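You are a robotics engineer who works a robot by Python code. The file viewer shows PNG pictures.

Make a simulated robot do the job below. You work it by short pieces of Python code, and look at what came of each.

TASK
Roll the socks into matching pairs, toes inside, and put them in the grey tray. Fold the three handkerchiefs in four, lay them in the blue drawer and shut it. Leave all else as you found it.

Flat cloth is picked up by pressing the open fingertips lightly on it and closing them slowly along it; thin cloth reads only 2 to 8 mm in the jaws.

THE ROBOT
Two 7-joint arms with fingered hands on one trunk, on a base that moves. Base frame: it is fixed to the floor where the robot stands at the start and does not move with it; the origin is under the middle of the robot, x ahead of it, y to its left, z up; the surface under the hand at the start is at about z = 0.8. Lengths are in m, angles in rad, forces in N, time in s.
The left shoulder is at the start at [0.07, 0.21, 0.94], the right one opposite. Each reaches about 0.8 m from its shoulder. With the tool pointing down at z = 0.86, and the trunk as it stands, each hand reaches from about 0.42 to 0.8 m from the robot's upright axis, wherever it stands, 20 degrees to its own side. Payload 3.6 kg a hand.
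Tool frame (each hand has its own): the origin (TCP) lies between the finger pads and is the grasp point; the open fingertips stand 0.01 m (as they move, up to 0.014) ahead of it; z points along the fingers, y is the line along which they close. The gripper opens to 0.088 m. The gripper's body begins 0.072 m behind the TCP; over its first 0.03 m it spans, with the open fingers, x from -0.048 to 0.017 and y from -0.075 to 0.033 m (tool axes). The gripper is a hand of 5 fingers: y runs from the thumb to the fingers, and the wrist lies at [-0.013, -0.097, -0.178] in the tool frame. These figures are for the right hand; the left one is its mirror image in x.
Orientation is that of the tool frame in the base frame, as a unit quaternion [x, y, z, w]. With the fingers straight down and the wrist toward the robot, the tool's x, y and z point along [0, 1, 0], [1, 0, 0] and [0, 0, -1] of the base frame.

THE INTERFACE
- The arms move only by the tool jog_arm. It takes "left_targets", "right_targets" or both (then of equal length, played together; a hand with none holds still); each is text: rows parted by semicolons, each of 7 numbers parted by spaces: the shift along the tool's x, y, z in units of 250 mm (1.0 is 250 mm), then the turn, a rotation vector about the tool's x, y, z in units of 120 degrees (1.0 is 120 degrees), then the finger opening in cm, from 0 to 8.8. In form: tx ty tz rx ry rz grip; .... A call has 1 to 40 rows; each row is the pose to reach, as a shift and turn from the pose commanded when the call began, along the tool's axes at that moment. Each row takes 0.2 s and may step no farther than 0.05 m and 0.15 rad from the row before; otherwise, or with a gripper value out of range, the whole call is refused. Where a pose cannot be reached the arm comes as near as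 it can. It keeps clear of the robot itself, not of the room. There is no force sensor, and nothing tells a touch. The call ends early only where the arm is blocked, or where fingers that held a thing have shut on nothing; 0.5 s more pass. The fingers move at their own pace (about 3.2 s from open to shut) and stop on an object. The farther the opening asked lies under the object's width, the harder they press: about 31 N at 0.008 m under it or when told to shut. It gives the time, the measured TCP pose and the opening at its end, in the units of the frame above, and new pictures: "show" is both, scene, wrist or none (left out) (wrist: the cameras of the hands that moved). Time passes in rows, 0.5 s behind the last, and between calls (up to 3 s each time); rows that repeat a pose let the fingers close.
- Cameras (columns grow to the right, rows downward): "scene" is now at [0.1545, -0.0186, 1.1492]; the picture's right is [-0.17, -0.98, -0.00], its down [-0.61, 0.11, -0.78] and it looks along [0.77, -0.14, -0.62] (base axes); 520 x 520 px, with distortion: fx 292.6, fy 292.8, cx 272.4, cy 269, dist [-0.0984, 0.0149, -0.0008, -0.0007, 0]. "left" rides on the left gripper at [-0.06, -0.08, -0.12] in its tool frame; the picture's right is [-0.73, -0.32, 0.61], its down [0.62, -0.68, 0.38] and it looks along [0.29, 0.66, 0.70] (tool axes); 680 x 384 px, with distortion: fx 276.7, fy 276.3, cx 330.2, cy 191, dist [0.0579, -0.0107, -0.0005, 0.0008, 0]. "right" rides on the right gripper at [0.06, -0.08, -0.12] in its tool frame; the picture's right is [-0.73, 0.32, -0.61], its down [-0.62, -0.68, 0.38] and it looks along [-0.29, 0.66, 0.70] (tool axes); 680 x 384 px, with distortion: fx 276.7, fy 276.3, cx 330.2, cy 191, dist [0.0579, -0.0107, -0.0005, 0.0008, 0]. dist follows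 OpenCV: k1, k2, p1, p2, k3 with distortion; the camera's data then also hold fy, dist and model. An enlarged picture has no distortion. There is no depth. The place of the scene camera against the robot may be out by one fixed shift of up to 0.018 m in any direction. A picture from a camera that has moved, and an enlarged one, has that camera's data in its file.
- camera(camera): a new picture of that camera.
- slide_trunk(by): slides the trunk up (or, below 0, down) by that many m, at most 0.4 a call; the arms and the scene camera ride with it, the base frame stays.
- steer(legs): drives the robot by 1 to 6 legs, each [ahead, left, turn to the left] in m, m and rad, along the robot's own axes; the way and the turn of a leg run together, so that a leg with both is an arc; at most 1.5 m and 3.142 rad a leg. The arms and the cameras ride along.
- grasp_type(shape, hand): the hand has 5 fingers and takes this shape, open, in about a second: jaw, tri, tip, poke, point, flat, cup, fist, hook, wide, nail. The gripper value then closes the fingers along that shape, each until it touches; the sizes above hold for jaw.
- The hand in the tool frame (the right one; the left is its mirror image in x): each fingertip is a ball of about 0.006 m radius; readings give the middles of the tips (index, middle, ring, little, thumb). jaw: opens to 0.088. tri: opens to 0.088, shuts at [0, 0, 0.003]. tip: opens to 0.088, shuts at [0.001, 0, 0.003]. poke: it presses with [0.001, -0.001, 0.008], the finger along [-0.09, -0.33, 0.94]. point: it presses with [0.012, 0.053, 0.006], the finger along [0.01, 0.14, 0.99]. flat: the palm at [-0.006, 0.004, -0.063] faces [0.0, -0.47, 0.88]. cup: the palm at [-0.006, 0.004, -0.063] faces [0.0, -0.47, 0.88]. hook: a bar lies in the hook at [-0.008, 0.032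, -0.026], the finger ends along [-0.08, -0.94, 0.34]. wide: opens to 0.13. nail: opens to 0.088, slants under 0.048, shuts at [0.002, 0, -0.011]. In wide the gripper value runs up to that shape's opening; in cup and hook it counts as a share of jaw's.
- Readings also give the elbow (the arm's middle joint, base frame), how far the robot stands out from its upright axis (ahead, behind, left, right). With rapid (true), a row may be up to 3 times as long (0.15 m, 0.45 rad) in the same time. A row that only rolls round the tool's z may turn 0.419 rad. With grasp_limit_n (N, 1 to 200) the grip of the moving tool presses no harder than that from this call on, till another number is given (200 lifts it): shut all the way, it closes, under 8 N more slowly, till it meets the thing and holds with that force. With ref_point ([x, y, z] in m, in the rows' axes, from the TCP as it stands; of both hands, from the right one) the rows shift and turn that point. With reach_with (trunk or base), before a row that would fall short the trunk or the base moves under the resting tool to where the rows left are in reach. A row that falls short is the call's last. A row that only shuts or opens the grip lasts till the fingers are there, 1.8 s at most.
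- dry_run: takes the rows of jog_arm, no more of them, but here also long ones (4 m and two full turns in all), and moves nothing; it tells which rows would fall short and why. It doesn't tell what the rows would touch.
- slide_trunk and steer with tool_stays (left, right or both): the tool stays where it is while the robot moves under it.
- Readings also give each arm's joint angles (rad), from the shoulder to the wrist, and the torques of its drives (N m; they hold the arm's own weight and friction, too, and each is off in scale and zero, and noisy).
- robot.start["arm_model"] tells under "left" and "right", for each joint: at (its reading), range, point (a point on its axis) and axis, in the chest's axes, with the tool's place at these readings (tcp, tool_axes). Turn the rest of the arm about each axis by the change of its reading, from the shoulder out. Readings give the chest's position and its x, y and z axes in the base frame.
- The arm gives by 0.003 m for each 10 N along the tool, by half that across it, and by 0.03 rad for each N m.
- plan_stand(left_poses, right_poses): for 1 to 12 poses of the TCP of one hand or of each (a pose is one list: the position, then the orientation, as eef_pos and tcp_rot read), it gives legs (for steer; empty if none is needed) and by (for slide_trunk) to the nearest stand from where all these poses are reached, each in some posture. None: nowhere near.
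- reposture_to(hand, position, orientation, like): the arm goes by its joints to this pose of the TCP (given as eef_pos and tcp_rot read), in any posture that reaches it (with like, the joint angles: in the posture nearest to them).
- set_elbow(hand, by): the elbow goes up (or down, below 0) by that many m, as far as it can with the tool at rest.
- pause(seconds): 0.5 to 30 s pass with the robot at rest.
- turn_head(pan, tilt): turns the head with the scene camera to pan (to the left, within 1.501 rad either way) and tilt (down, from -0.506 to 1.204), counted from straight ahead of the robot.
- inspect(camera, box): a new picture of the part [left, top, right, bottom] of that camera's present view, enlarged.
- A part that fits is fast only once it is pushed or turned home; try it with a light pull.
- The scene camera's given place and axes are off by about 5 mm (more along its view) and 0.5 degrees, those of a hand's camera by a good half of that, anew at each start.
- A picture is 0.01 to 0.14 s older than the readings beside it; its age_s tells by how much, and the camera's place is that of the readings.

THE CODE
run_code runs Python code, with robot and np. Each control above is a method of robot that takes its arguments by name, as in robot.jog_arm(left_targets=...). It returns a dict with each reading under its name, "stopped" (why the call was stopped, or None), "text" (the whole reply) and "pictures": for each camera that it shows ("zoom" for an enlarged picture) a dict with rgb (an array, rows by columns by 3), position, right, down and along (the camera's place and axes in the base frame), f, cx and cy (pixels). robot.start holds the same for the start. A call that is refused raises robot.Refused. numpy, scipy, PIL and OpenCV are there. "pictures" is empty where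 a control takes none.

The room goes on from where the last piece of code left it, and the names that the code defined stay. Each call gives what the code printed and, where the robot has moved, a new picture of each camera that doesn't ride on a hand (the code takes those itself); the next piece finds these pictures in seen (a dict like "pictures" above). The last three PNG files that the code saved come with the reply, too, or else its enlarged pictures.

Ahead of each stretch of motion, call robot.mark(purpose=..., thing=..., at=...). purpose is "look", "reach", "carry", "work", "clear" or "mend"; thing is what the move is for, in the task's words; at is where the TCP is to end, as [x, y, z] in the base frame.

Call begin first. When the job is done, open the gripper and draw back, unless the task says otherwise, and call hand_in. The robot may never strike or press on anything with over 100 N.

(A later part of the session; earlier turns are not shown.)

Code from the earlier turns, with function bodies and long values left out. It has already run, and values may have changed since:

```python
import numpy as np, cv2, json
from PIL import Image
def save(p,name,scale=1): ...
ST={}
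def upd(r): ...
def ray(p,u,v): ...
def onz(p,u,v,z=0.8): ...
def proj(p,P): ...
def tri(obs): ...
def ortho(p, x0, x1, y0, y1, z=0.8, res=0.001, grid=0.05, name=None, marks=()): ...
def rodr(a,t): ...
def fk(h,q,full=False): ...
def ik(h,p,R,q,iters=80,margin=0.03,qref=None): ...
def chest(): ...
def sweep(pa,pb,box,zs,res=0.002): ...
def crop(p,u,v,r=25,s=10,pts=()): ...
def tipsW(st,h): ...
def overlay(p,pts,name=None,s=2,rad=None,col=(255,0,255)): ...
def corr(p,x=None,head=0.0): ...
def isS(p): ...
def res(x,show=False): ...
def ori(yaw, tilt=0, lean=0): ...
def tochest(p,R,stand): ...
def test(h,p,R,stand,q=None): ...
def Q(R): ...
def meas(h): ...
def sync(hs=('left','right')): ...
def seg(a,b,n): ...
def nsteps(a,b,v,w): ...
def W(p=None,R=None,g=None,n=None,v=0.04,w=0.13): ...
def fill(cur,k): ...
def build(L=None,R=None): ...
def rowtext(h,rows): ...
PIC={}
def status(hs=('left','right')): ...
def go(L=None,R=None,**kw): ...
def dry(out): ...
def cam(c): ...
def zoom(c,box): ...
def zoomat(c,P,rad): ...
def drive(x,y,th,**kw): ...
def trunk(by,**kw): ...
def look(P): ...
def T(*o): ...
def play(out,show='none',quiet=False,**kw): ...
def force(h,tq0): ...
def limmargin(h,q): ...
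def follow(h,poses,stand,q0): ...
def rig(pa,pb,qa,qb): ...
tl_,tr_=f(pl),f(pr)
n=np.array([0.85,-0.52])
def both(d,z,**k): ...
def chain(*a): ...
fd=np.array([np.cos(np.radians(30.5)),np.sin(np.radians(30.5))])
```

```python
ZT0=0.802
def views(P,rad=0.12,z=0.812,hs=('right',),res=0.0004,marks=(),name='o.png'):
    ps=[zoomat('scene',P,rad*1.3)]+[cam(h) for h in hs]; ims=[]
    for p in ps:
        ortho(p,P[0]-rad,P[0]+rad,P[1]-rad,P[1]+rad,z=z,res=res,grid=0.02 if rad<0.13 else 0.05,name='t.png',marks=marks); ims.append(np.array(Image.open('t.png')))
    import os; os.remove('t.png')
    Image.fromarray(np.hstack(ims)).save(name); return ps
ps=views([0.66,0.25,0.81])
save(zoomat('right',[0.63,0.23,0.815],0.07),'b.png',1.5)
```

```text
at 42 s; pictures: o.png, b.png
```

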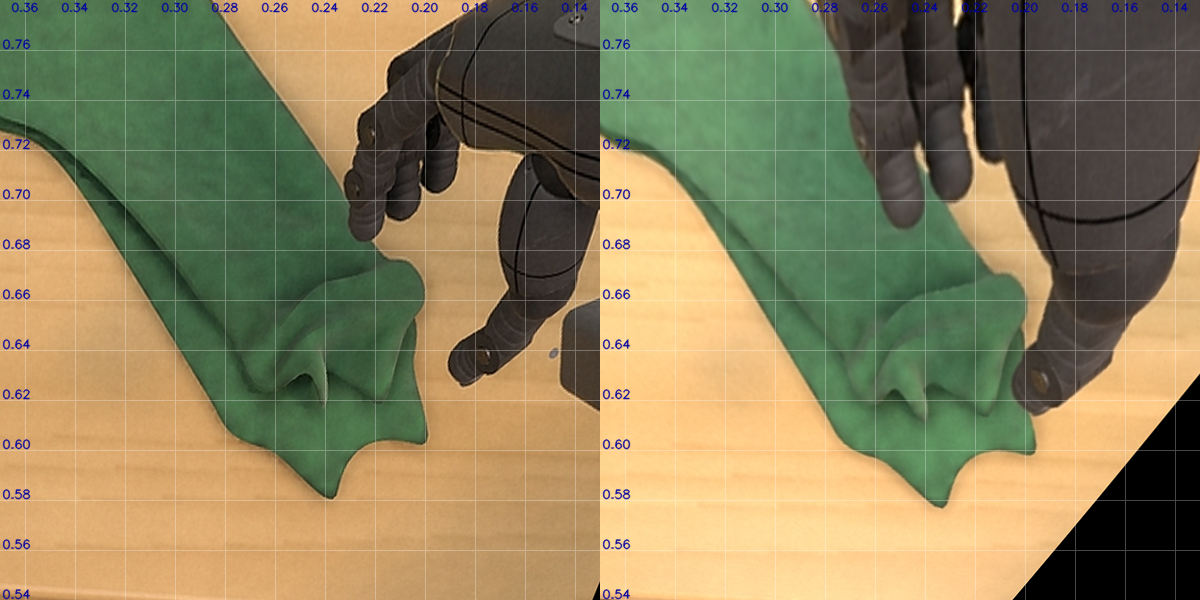

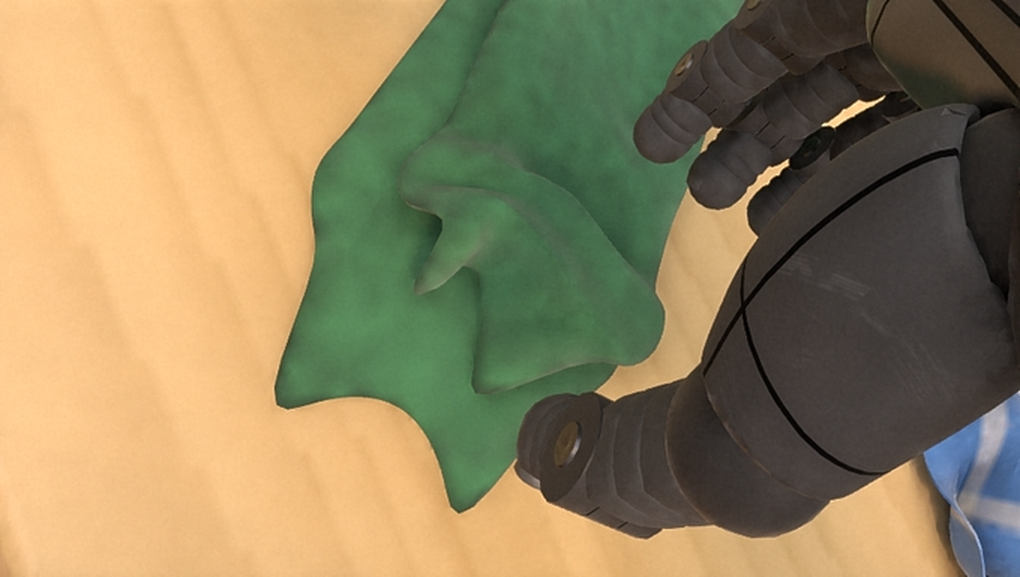

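```python
def hv(hd): return np.array([np.cos(np.radians(hd)),np.sin(np.radians(hd)),0])
UP=np.array([0,0,1.])
hd=33; u=hv(hd)
c0=np.array([0.600,0.2225,0.8095])+0.041*u
c1=c0+0.026*u
robot.mark(purpose='work',thing='green socks',at=list(c1))
go(R=[W(c0+0.025*UP,ori(hd),7.0,n=5),W(c0,v=0.01),W(n=1),W(c1,g=0.8,n=12),W(g=0,n=2)],show='wrist',grasp_limit_n=12)
print(np.array(ST['right_fingertips']))
save(zoom('right',[180,130,400,380]),'a.png',1.5); save(zoomat('scene',c1,0.12),'b.png',1.5)
```

```text
right p [0.6569 0.2611 0.8119] err mm [0.7 2.1 2.4] 0.3deg w 0.007 q [ 1.72  0.88 -2.13  2.13 -2.34  0.69 -2.12] elb [0.461, -0.04, 1.114]
[[ 0.0048  0.0082  0.0034]
 [-0.0091  0.0082  0.0021]
 [-0.0232  0.0041  0.0008]
 [-0.0357  0.031  -0.0101]
 [ 0.0013 -0.007   0.0019]]
at 47 s; pictures: scene, a.png, b.png
```

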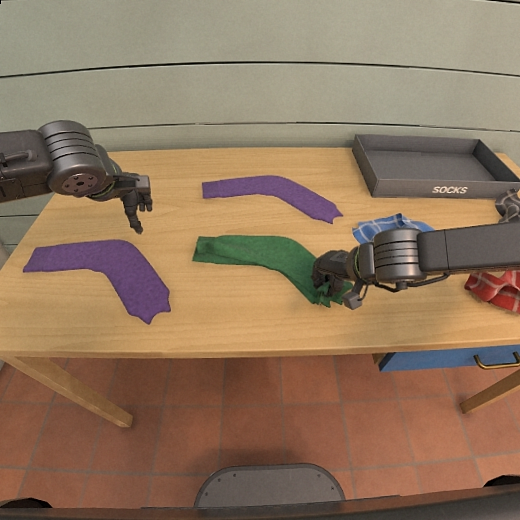

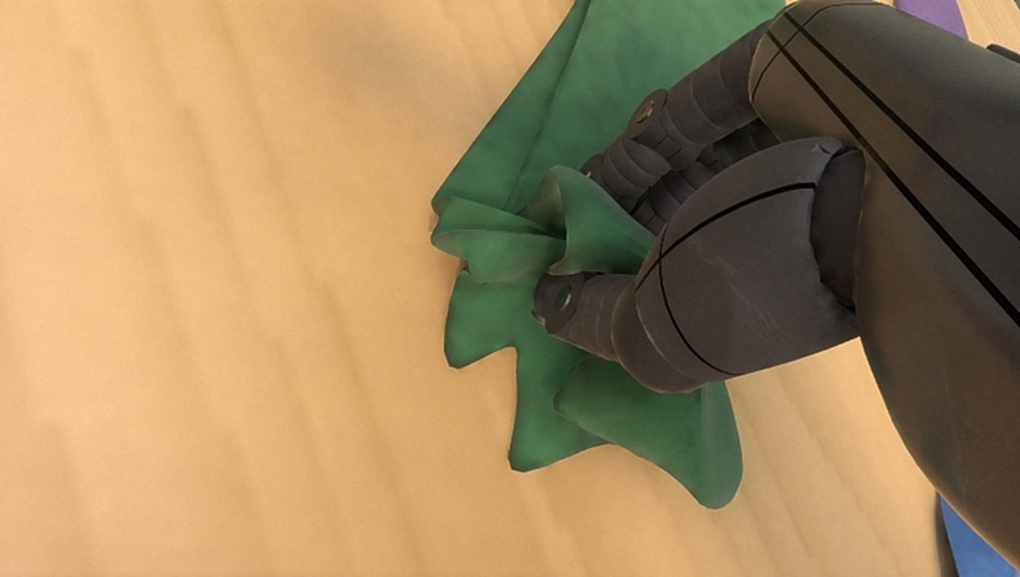

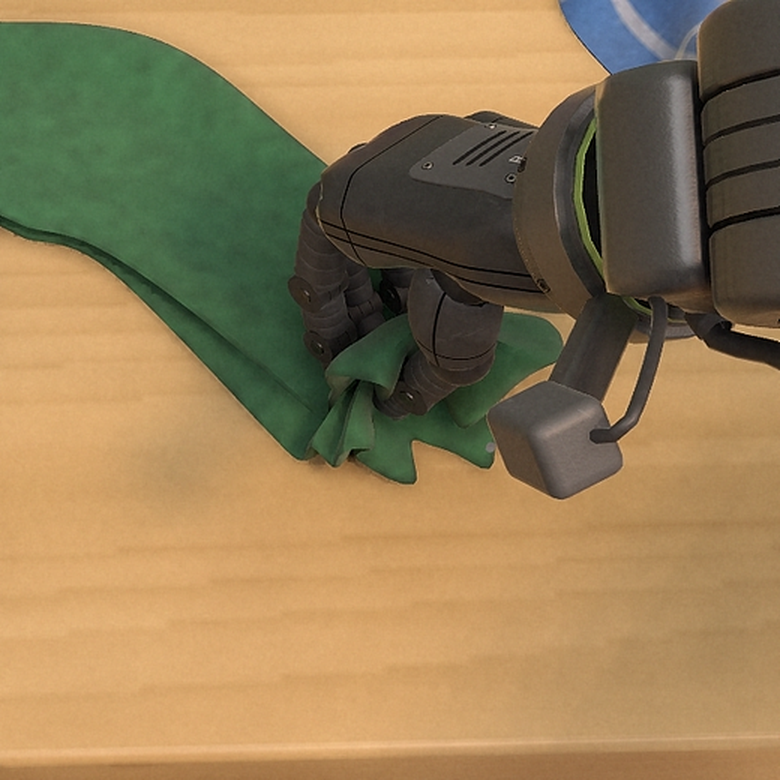

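```python
def arc(p0,p1,hd,t0,t1,n,lift=0.0,hd1=None,g=None):
    ks=[]; hd1=hd if hd1 is None else hd1
    for s in np.arange(1,n+1)/n:
        ks.append(W(p0+(p1-p0)*s+UP*lift*np.sin(np.pi*s),ori(hd+(hd1-hd)*s,t0+(t1-t0)*s),g,w=0.149))
    return ks
c2=c1+0.015*u; c2[2]=0.838
o=build(R=[W(c1+0.012*UP)]+arc(c1+0.012*UP,c2,hd,0,-60,8,lift=0.006))
r=dry(o)
if 'every row' in r['text']:
    play(o,show='wrist')
    save(zoom('right',[180,130,400,380]),'a.png',1.5); save(zoomat('scene',c2,0.12),'b.png',1.5); save(zoomat('left',c2,0.1),'c.png',1.5)
```

```text
every row is in reach
right fingertips at the last pose, as now bent (base frame): [[0.667, 0.273, 0.829], [0.676, 0.261, 0.83], [0.682, 0.249, 0.834], [0.709, 0.251, 0.816], [0.664, 0.266, 0.843]]
right p [0.6692 0.2682 0.8381] err mm [0.4 1.  0.1] 0.4deg w 0.0059 q [ 1.82  0.13 -2.35  1.2  -0.92  1.4  -2.98] elb [0.5579, 0.157, 1.154]
Traceback (most recent call last):
  File "code27", line 11, in <module>
    save(zoom('right',[180,130,400,380]),'a.png',1.5); save(zoomat('scene',c2,0.12),'b.png',1.5); save(zoomat('left',c2,0.1),'c.png',1.5)
                                                                                                       ~~~~~~^^^^^^^^^^^^^^^
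  File "code11", line 69, in zoomat
    return zoom(c,[max(0,u-r),max(0,v-r),min(Wd,u+r),min(H,v+r)])
  File "code11", line 65, in zoom
    p=robot.inspect(camera=c,box=[int(b) for b in box])['pictures']['zoom']
      ~~~~~~~~~~~~~^^^^^^^^^^^^^^^^^^^^^^^^^^^^^^^^^^^^
Refused: 4432 is not a number from 0 to 384
at 50 s; pictures: scene, a.png, b.png
```

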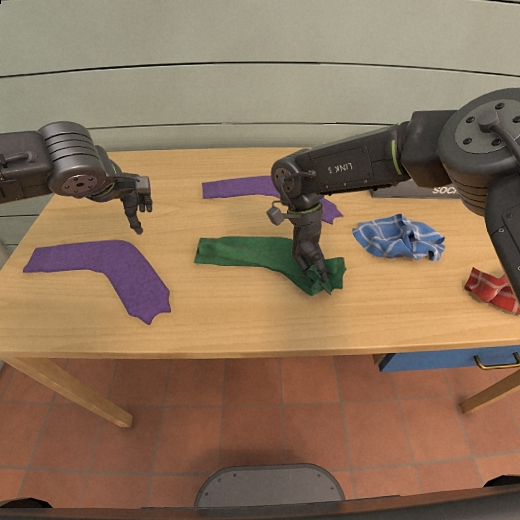

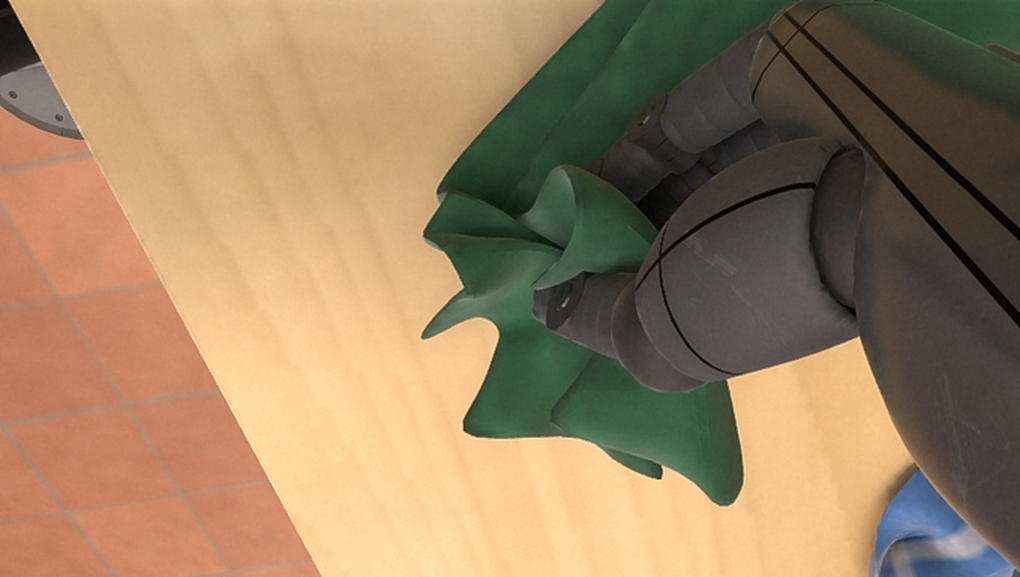

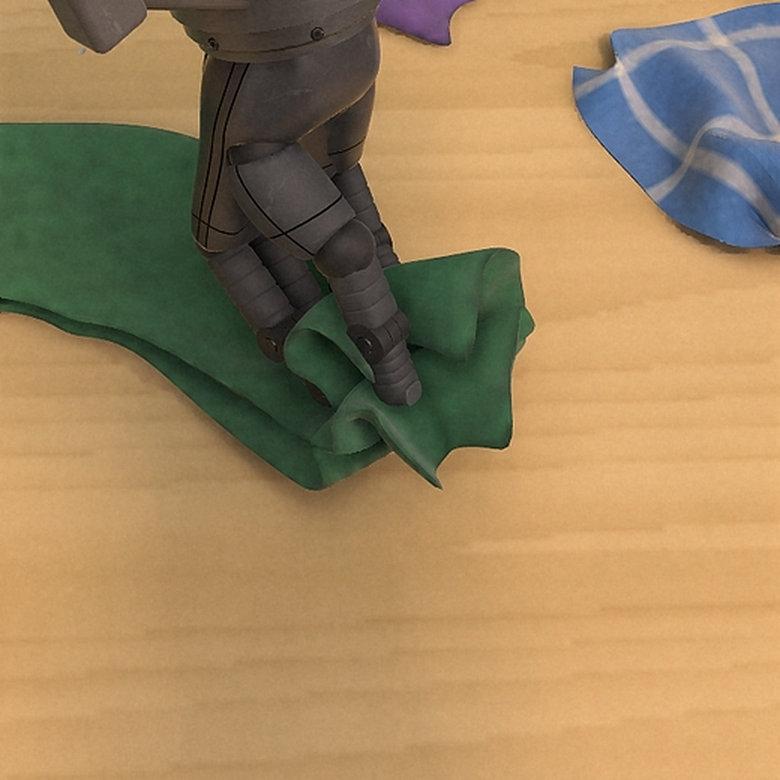

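```python
def zoomat(c,P,rad):
    p=cam(c); u_,v_=proj(p,P)[0]; r=rad*p['f']/np.linalg.norm(np.array(P)-p['position']); H,Wd=p['rgb'].shape[:2]
    b=[max(0,u_-r),max(0,v_-r),min(Wd,u_+r),min(H,v_+r)]
    if b[2]-b[0]<10 or b[3]-b[1]<10: return p
    return zoom(c,b)
c3=c2+0.028*u; c3[2]=0.833
Rr=ori(hd,-55)
c4=c3-Rr[:,1]*0.007
o=build(R=[W(c3,Rr,v=0.012),W(c4,g=2.4,n=5),W(c4+0.03*u+0.006*UP,ori(hd,-48),g=3.5,v=0.01),W(c4+0.04*u+0.045*UP,ori(hd,-30),g=5.0,v=0.02),W(c4+0.0*u+0.07*UP,ori(hd,0),g=7)])
r=dry(o)
if 'every row' in r['text']:
    play(o,show='wrist')
    save(zoomat('right',c2,0.09),'a.png',1.5); save(zoomat('scene',c2,0.12),'b.png',1.5)
```

```text
every row is in reach
right fingertips at the last pose, as now bent (base frame): [[0.693, 0.289, 0.906], [0.701, 0.278, 0.907], [0.705, 0.264, 0.909], [0.725, 0.263, 0.919], [0.683, 0.278, 0.907]]
right p [0.6892 0.2807 0.9083] err mm [ 0.3  0.5 -0.4] 0.2deg w 0.0692 q [ 2.02  0.77 -2.15  2.07 -1.91  0.7  -2.28] elb [0.467, -0.017, 1.188]
at 55 s; pictures: scene, a.png, b.png
```

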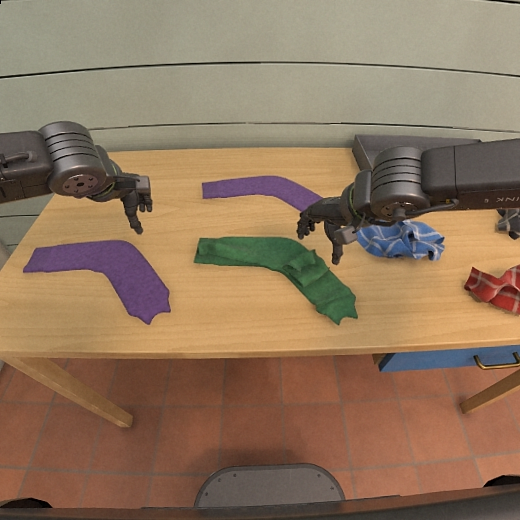

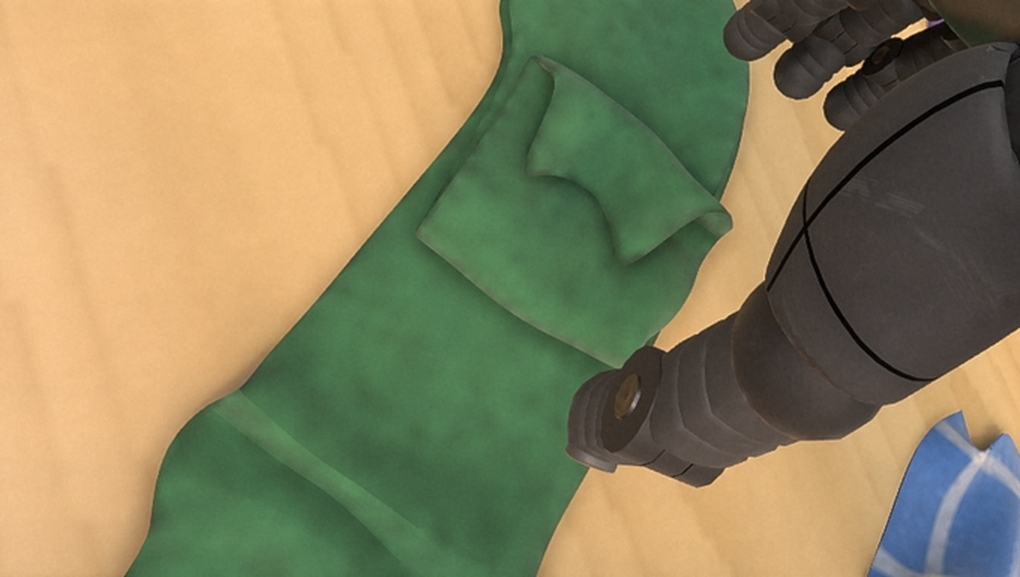

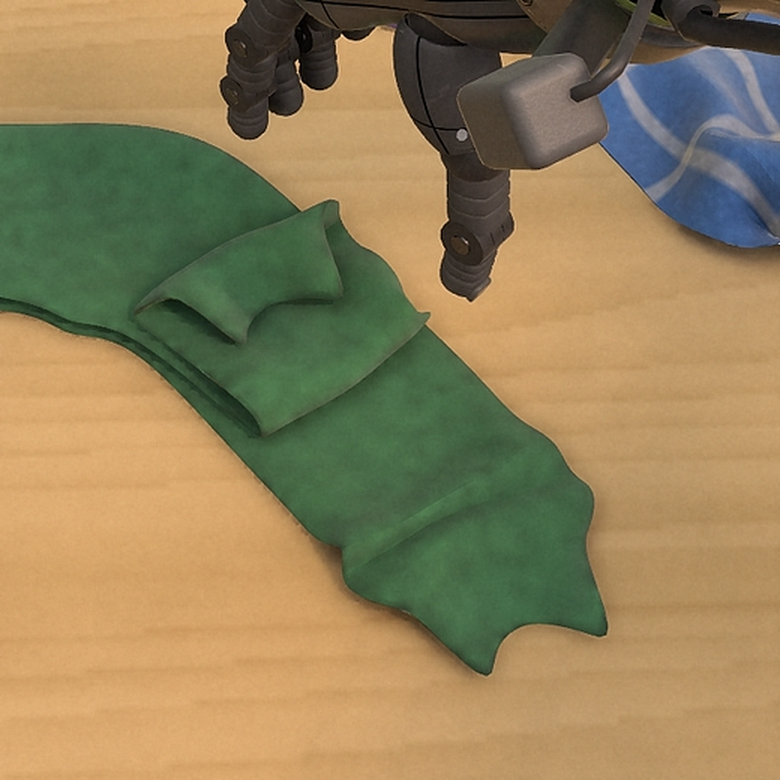

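```python
ps=views([0.68,0.27,0.81],z=0.81)
```

```text
at 55 s; pictures: o.png
```

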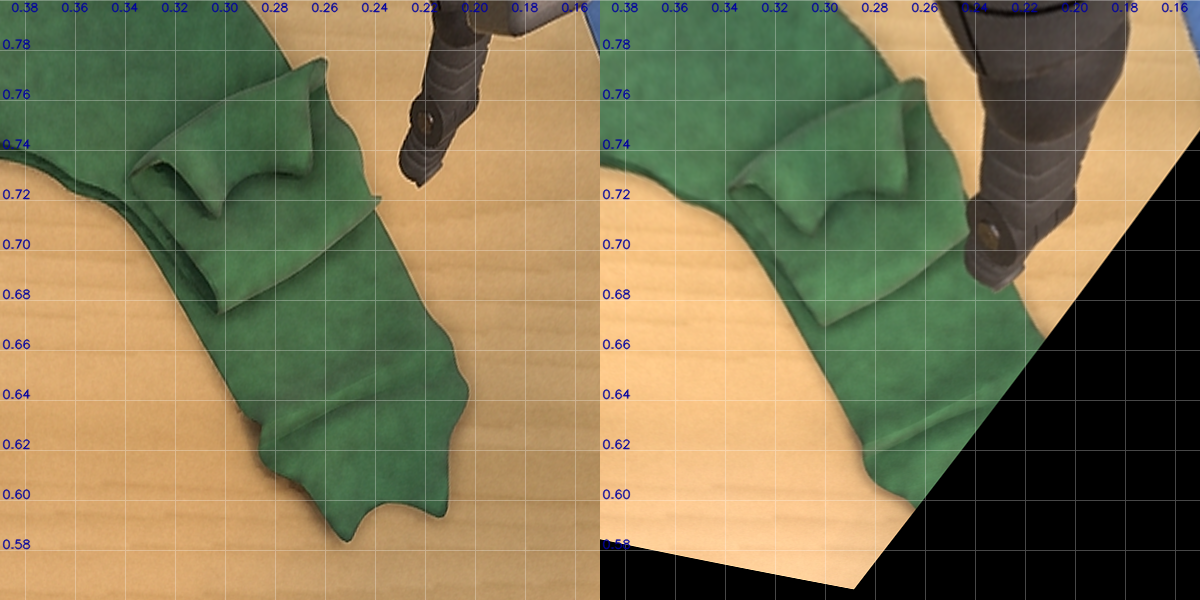

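```python
hd=26; u=hv(hd)
c0=np.array([0.596,0.2345,0.809])+0.0235*u; c1=c0+0.015*u
robot.mark(purpose='work',thing='green socks',at=[0.728,0.293,0.835])
go(R=[W(c0+0.025*UP,ori(hd),3.5,n=7),W(c0,v=0.01),W(n=1),W(c1,g=0.3,n=7),W(g=0,n=2)],show='wrist',grasp_limit_n=12)
print(np.array(ST['right_fingertips']))
save(zoom('right',[180,130,400,380]),'a.png',1.2)
c2=np.array([0.728,0.294,0.84])
def hinge(p0,p1,hd,t0,t1,n,h,hd1=None,g=None):
    ks=[]; hd1=hd if hd1 is None else hd1
    for s in np.arange(1,n+1)/n:
        e=(1-np.cos(np.pi*s))/2
        ks.append(W(p0+(p1-p0)*e+UP*h*np.sin(np.pi*s),ori(hd+(hd1-hd)*s,t0+(t1-t0)*s),g,w=0.149))
    return ks
o=build(R=hinge(c1,c2,hd,0,-45,10,0.035,hd1=29))
r=dry(o)
if 'every row' in r['text']:
    play(o,show='wrist')
    save(zoom('right',[180,130,400,380]),'b.png',1.2); save(zoomat('scene',c2,0.12),'c.png',1.5)
```

```text
right p [0.6302 0.252  0.8104] err mm [-0.4  0.6  1.4] 0.1deg w 0.0081 q [ 1.68  0.94 -2.11  2.26 -2.47  0.84 -1.93] elb [0.448, -0.052, 1.106]
[[ 0.0044  0.0101  0.003 ]
 [-0.0092  0.0074  0.0022]
 [-0.0227  0.0049  0.001 ]
 [-0.0365  0.0075 -0.0099]
 [ 0.0013 -0.0015 -0.0004]]
every row is in reach
right fingertips at the last pose, as now bent (base frame): [[0.73, 0.3, 0.831], [0.737, 0.288, 0.833], [0.742, 0.276, 0.836], [0.756, 0.269, 0.842], [0.726, 0.295, 0.841]]
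right p [0.7284 0.2949 0.8393] err mm [ 0.4  0.9 -0.7] 0.2deg w 0.0067 q [ 1.72  0.18 -2.1   1.09 -1.16  1.35 -2.91] elb [0.56, 0.144, 1.128]
at 62 s; pictures: scene, a.png, b.png, c.png
```

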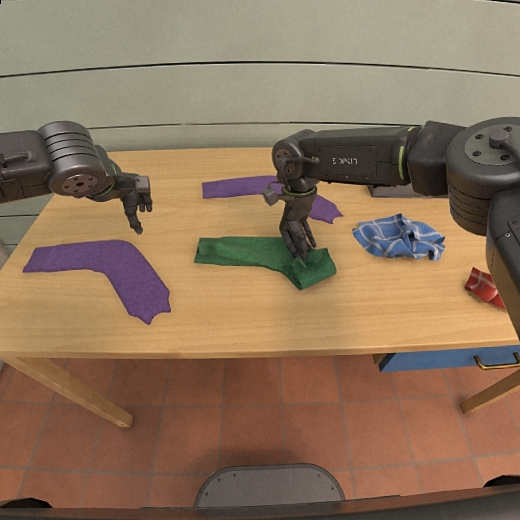

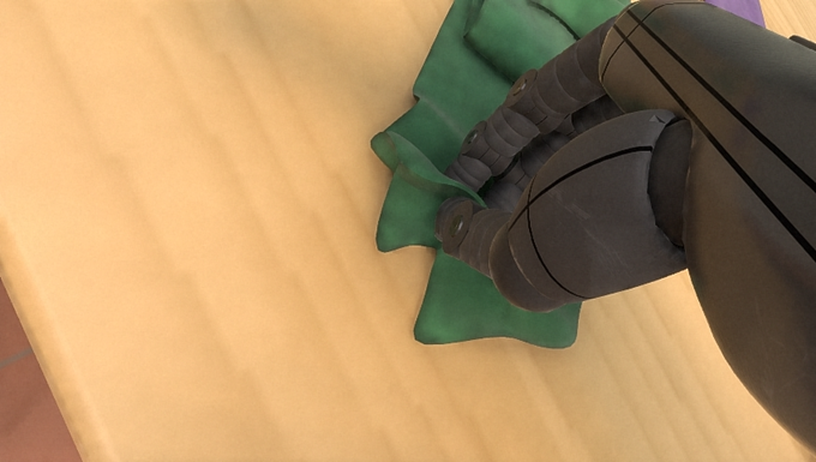

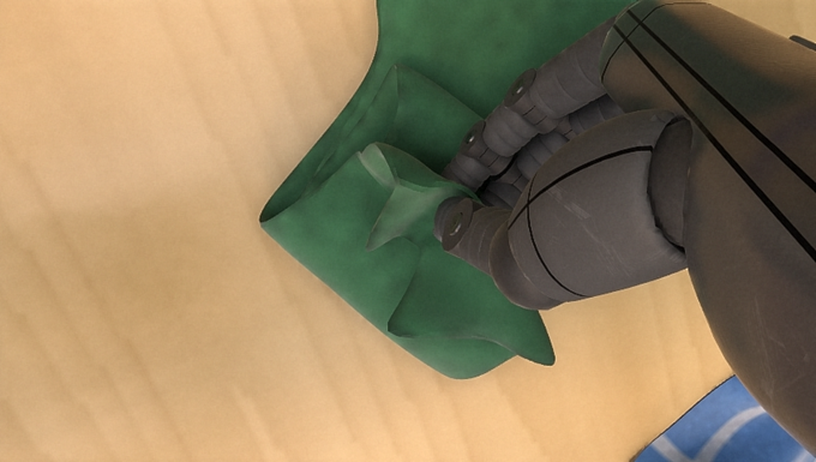

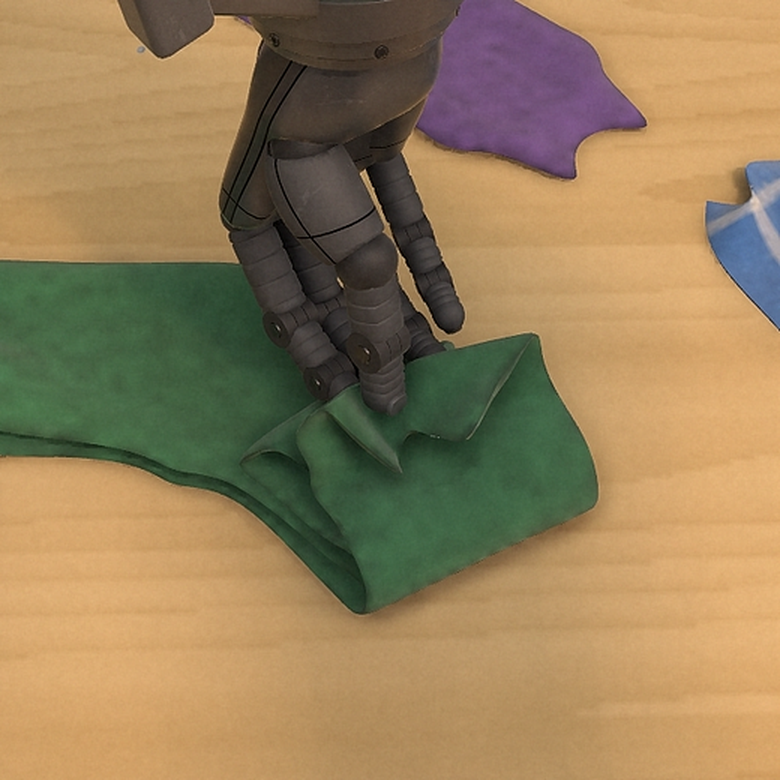

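```python
hd=29; u=hv(hd)
c3=c2+0.010*u; c3[2]=0.829
c4=c3+0.003*u+0.004*UP
o=build(R=[W(c3,ori(hd,-42),v=0.008),W(c4,g=1.8,n=4),W(c4+0.025*u+0.006*UP,ori(hd,-36),g=2.8,v=0.01),W(c4+0.03*u+0.04*UP,ori(hd,-22),g=4.5,v=0.02),W(c4-0.01*u+0.065*UP,ori(hd+5,0),g=6)])
r=dry(o)
if 'every row' in r['text']:
    play(o,show='wrist')
    save(zoomat('right',c2,0.09),'a.png',1.5); save(zoomat('scene',c2,0.1),'b.png',1.5); ps=views([0.75,0.33,0.81],z=0.818)
```

```text
every row is in reach
right fingertips at the last pose, as now bent (base frame): [[0.736, 0.306, 0.895], [0.741, 0.293, 0.896], [0.748, 0.28, 0.897], [0.755, 0.271, 0.908], [0.728, 0.297, 0.898]]
right p [0.7307 0.2955 0.8973] err mm [ 0.1  0.  -0.7] 0.3deg w 0.0577 q [ 1.96  0.65 -2.15  1.88 -1.83  0.63 -2.39] elb [0.493, 0.011, 1.183]
at 66 s; pictures: scene, a.png, b.png, o.png
```

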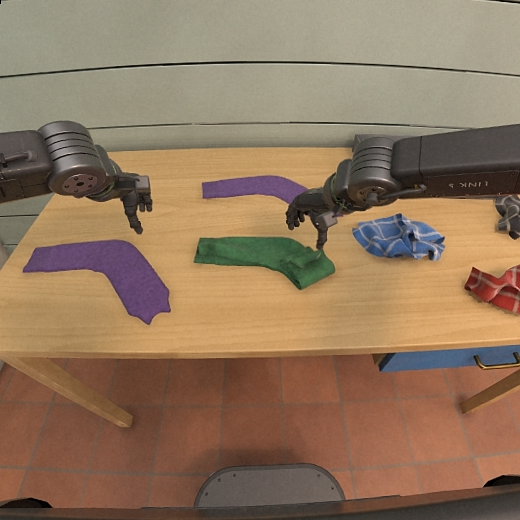

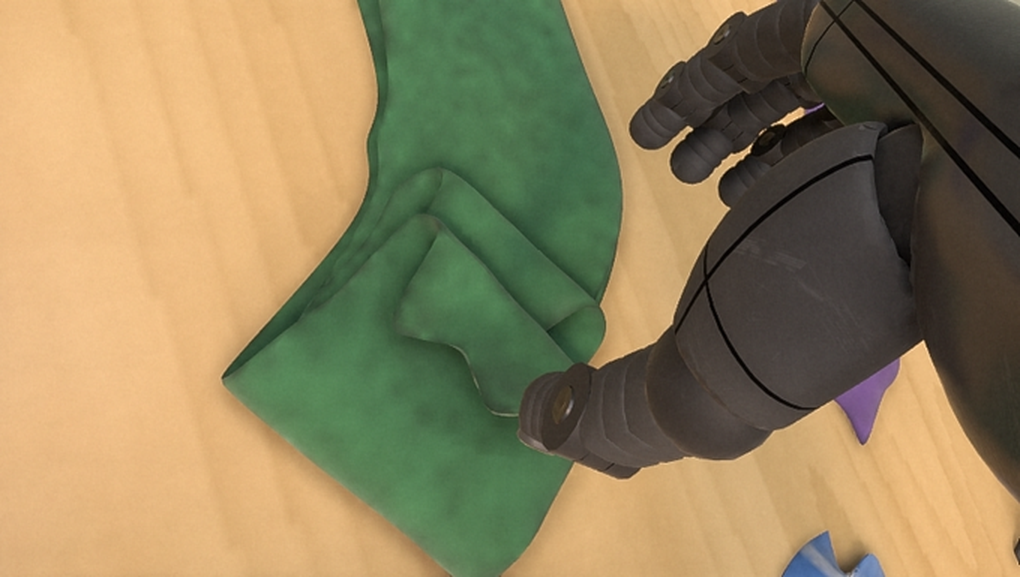

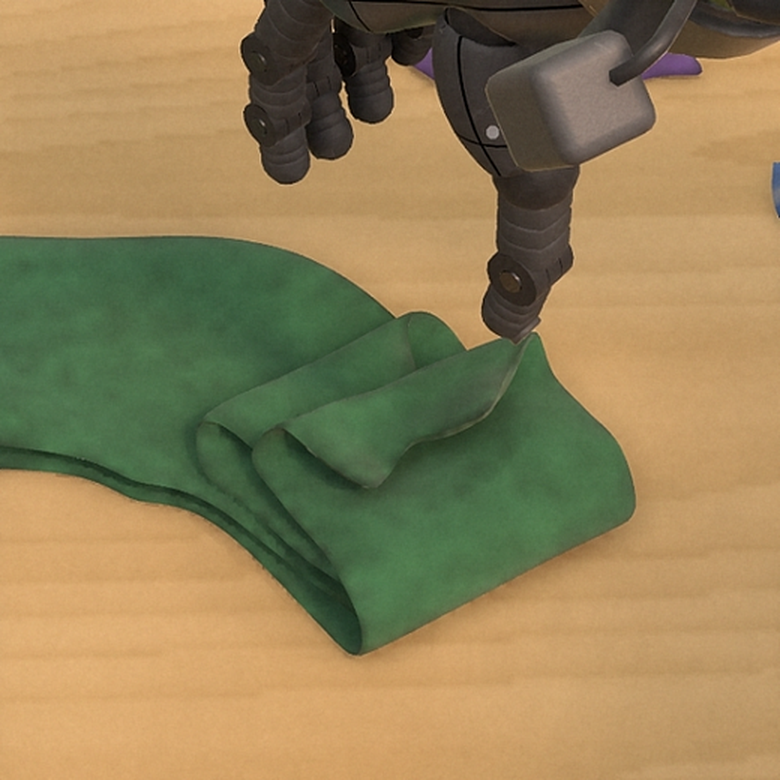

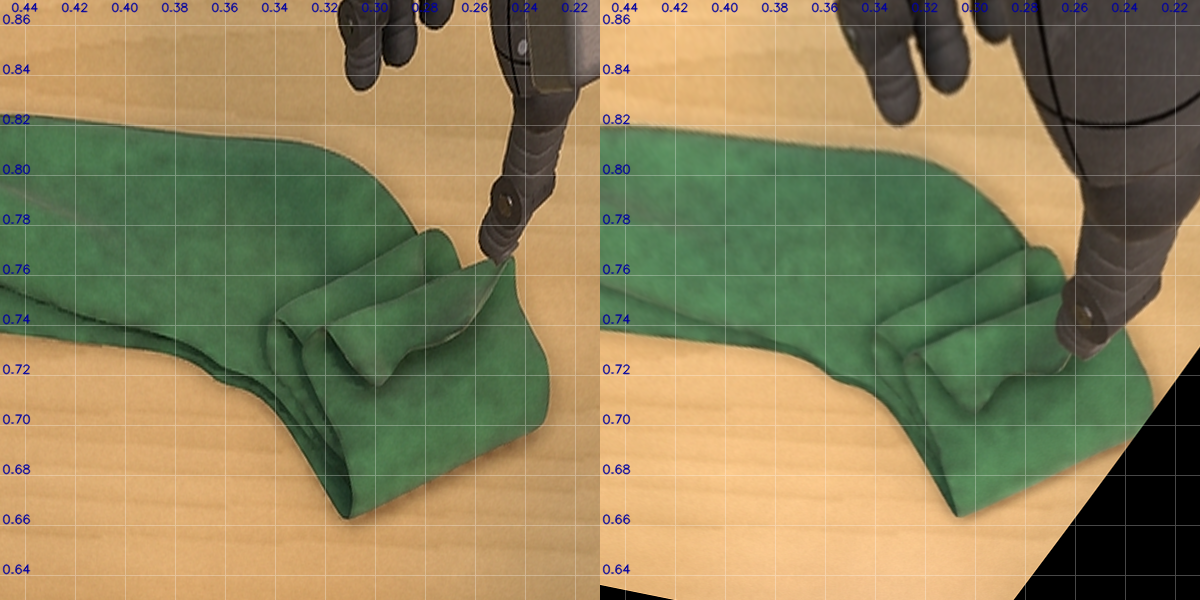

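```python
def bythumb(Tb,R,g): # TCP such that the thumb ball is at Tb
    return Tb+R[:,1]*(g/200+0.0065)-R[:,2]*0.002
def byfinger(F,R,g):
    return F-R[:,1]*(g/200+0.006)-R[:,2]*0.003
hd=27; u=hv(hd); lft=hv(hd+90)
rear=np.array([0.679,0.273,ZT0])
Tb=rear-0.011*u+0.0055*UP+0.002*lft
R0=ori(hd,14); g0=4.8
p0=bythumb(Tb,R0,g0)
R1=ori(hd,16); g1=1.6
p1=bythumb(Tb+0.024*u,R1,g1)
print(p0,p1)
robot.mark(purpose='work',thing='green socks',at=list(p1))
go(R=[W(p0+0.03*UP,R0,g0),W(p0,v=0.01),W(p1,R1,g1,n=7),W(g=0.8,n=2)],show='wrist',grasp_limit_n=10)
print(np.array(ST['right_fingertips']))
save(zoom('right',[160,100,420,380]),'a.png',1.5); save(zoomat('scene',p1,0.1),'b.png',1.5)
```

```text
[0.6942 0.283  0.8168] [0.7016 0.2868 0.8134]
right p [0.7009 0.2871 0.8144] err mm [-0.7  0.3  1. ] 0.3deg w 0.0141 q [ 1.53  0.85 -2.    2.09 -2.86  0.73 -1.72] elb [0.468, -0.033, 1.076]
[[ 0.0059  0.0117  0.0031]
 [-0.0086  0.012   0.0026]
 [-0.0241  0.0099  0.0012]
 [-0.0355  0.0095 -0.0101]
 [ 0.0005 -0.0058 -0.0004]]
at 70 s; pictures: scene, a.png, b.png
```

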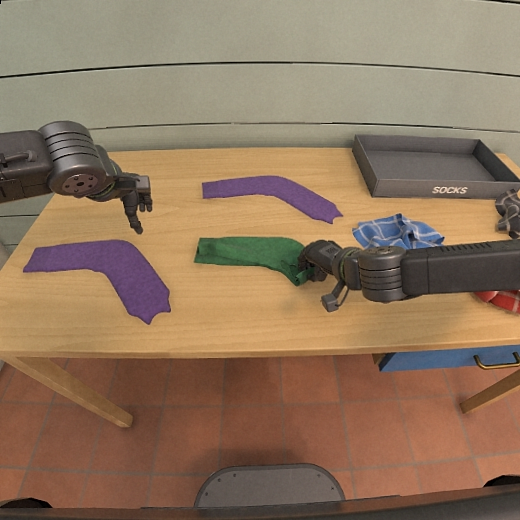

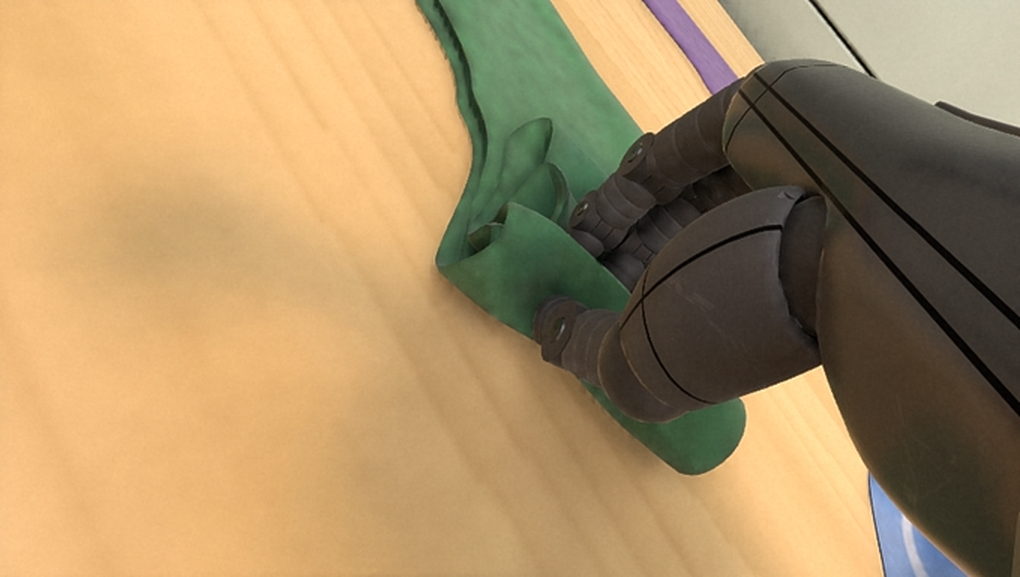

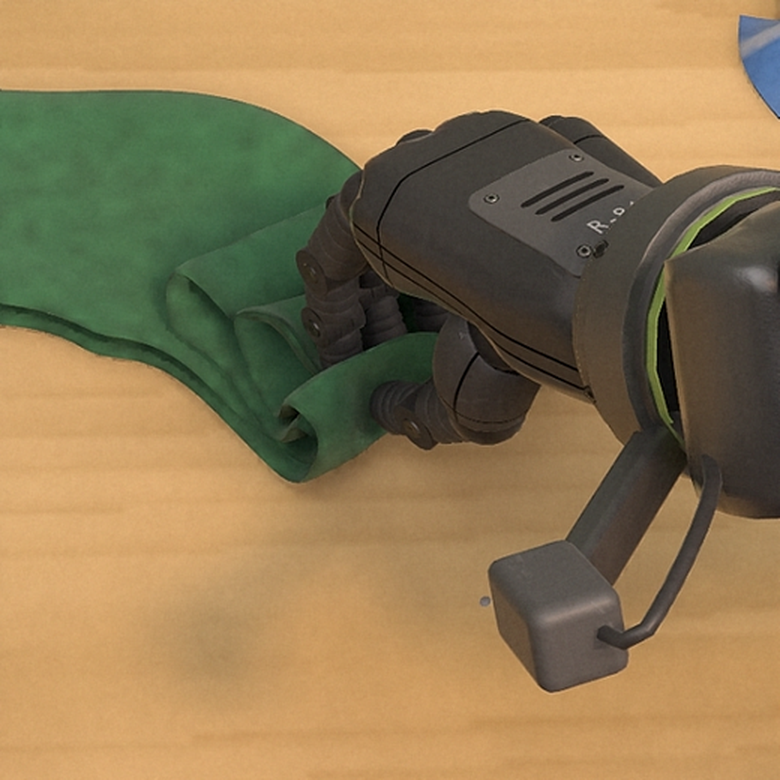

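```python
p2=np.array([0.752,0.317,0.838])
o=build(R=hinge(p1,p2,27,16,-38,10,0.025,hd1=38))
r=dry(o)
if 'every row' in r['text']:
    play(o,show='wrist')
    save(zoom('right',[160,100,420,380]),'a.png',1.5); save(zoomat('scene',p2,0.1),'b.png',1.5)
```

```text
every row is in reach
right fingertips at the last pose, as now bent (base frame): [[0.755, 0.326, 0.828], [0.763, 0.315, 0.829], [0.771, 0.303, 0.832], [0.784, 0.298, 0.84], [0.747, 0.315, 0.841]]
right p [0.7508 0.3183 0.838 ] err mm [-1.2  1.3  0. ] 0.4deg w 0.0052 q [ 1.56  0.2  -1.76  1.06 -1.49  1.41 -3.  ] elb [0.561, 0.142, 1.089]
at 75 s; pictures: scene, a.png, b.png
```

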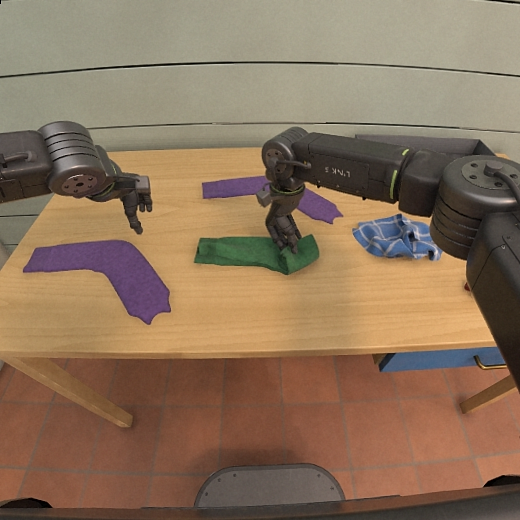

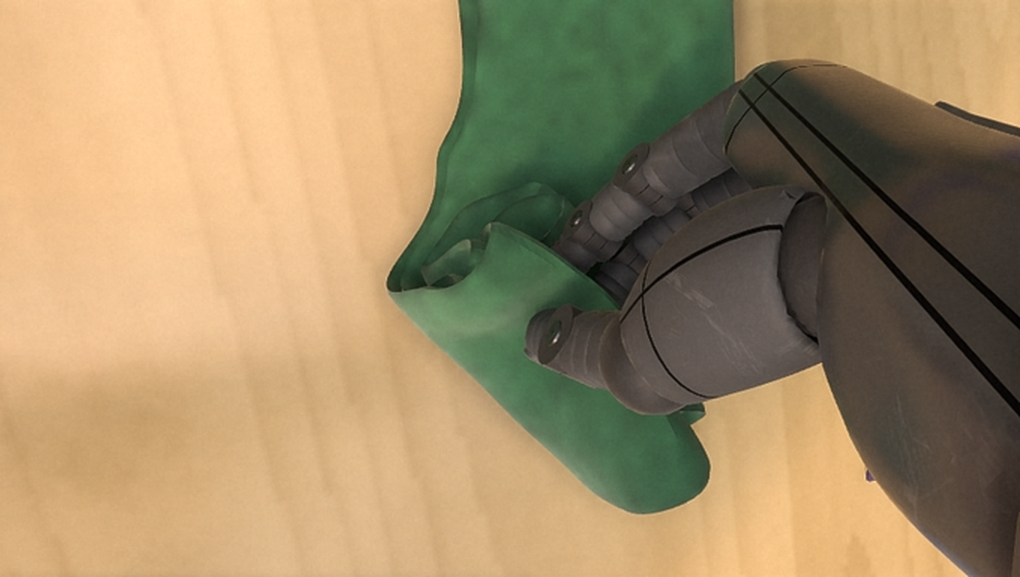

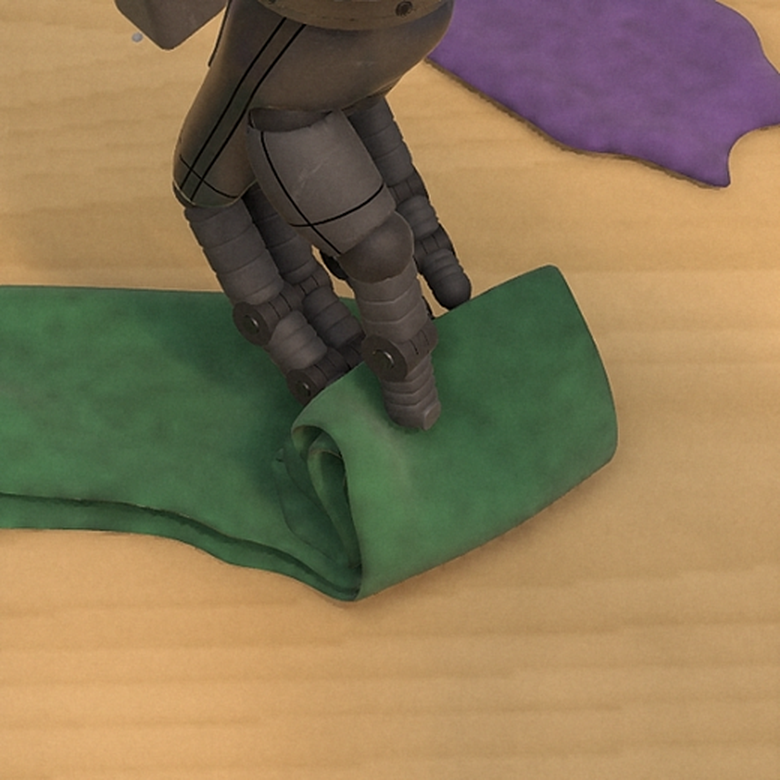

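```python
hd=42; u=hv(hd)
p3=p2+0.024*u; p3[2]=0.824
p4=p3+0.005*u+0.003*UP
o=build(R=[W(p2+0.014*u-0.004*UP,ori(41,-31),v=0.008),W(p3,ori(hd,-27),v=0.008),W(p4,g=2.0,n=4),W(p4+0.010*u+0.004*UP,ori(hd,-22),g=3.2,v=0.006),W(p4+0.012*u+0.04*UP,ori(hd,-10),g=4.5,v=0.02),W(p4-0.02*u+0.065*UP,ori(hd+4,3),g=5.5)])
r=dry(o)
if 'every row' in r['text']:
    play(o,show='wrist')
    save(zoomat('right',p2,0.09),'a.png',1.5); save(zoomat('scene',p2,0.1),'b.png',1.5); ps=views([0.77,0.36,0.81],z=0.818)
```

```text
right hand would fall short: row 2, 3, 4, 5, 6, 7, 8, 9, 10 (row 2: joint 6, 7 at its end (1 is at the shoulder); short by 0.008 m and 0.07 rad; another posture of the arm reaches the last pose; with reach_with the robot looks for a place from which the rows are in reach)
right fingertips at the last pose, as now bent (base frame): [[0.761, 0.334, 0.888], [0.771, 0.324, 0.889], [0.778, 0.311, 0.892], [0.788, 0.302, 0.902], [0.753, 0.317, 0.888]]
at 75 s; pictures: scene
```

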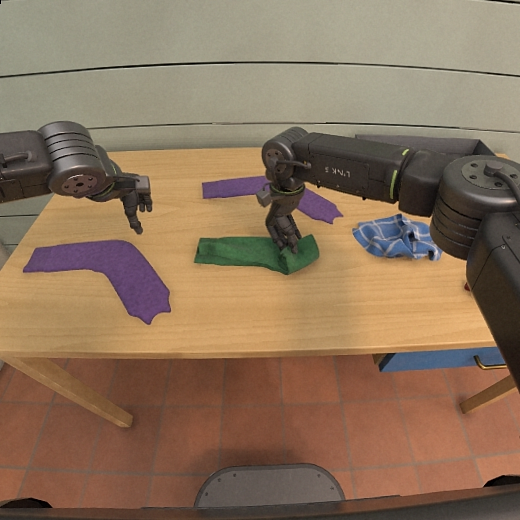

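```python
hd=36; u=hv(42)
o=build(R=[W(p2+0.014*u-0.004*UP,ori(36,-30),v=0.008),W(p3,ori(hd,-24),v=0.008),W(p4,g=2.0,n=4),W(p4+0.010*u+0.004*UP,ori(hd,-20),g=3.2,v=0.006),W(p4+0.012*u+0.04*UP,ori(hd,-10),g=4.5,v=0.02),W(p4-0.02*u+0.065*UP,ori(hd+4,3),g=5.5)])
r=dry(o)
if 'every row' in r['text']:
    play(o,show='wrist')
    save(zoomat('right',p2,0.09),'a.png',1.5); save(zoomat('scene',p2,0.1),'b.png',1.5); ps=views([0.77,0.36,0.81],z=0.818)
```

```text
every row is in reach
right fingertips at the last pose, as now bent (base frame): [[0.762, 0.333, 0.888], [0.771, 0.323, 0.889], [0.777, 0.309, 0.892], [0.785, 0.299, 0.902], [0.752, 0.318, 0.888]]
right p [0.7584 0.324  0.8914] err mm [-0.3  1.  -0.6] 0.1deg w 0.0533 q [ 1.66  0.65 -1.79  1.74 -1.85  0.74 -2.64] elb [0.509, 0.015, 1.116]
at 78 s; pictures: scene, a.png, b.png, o.png
```

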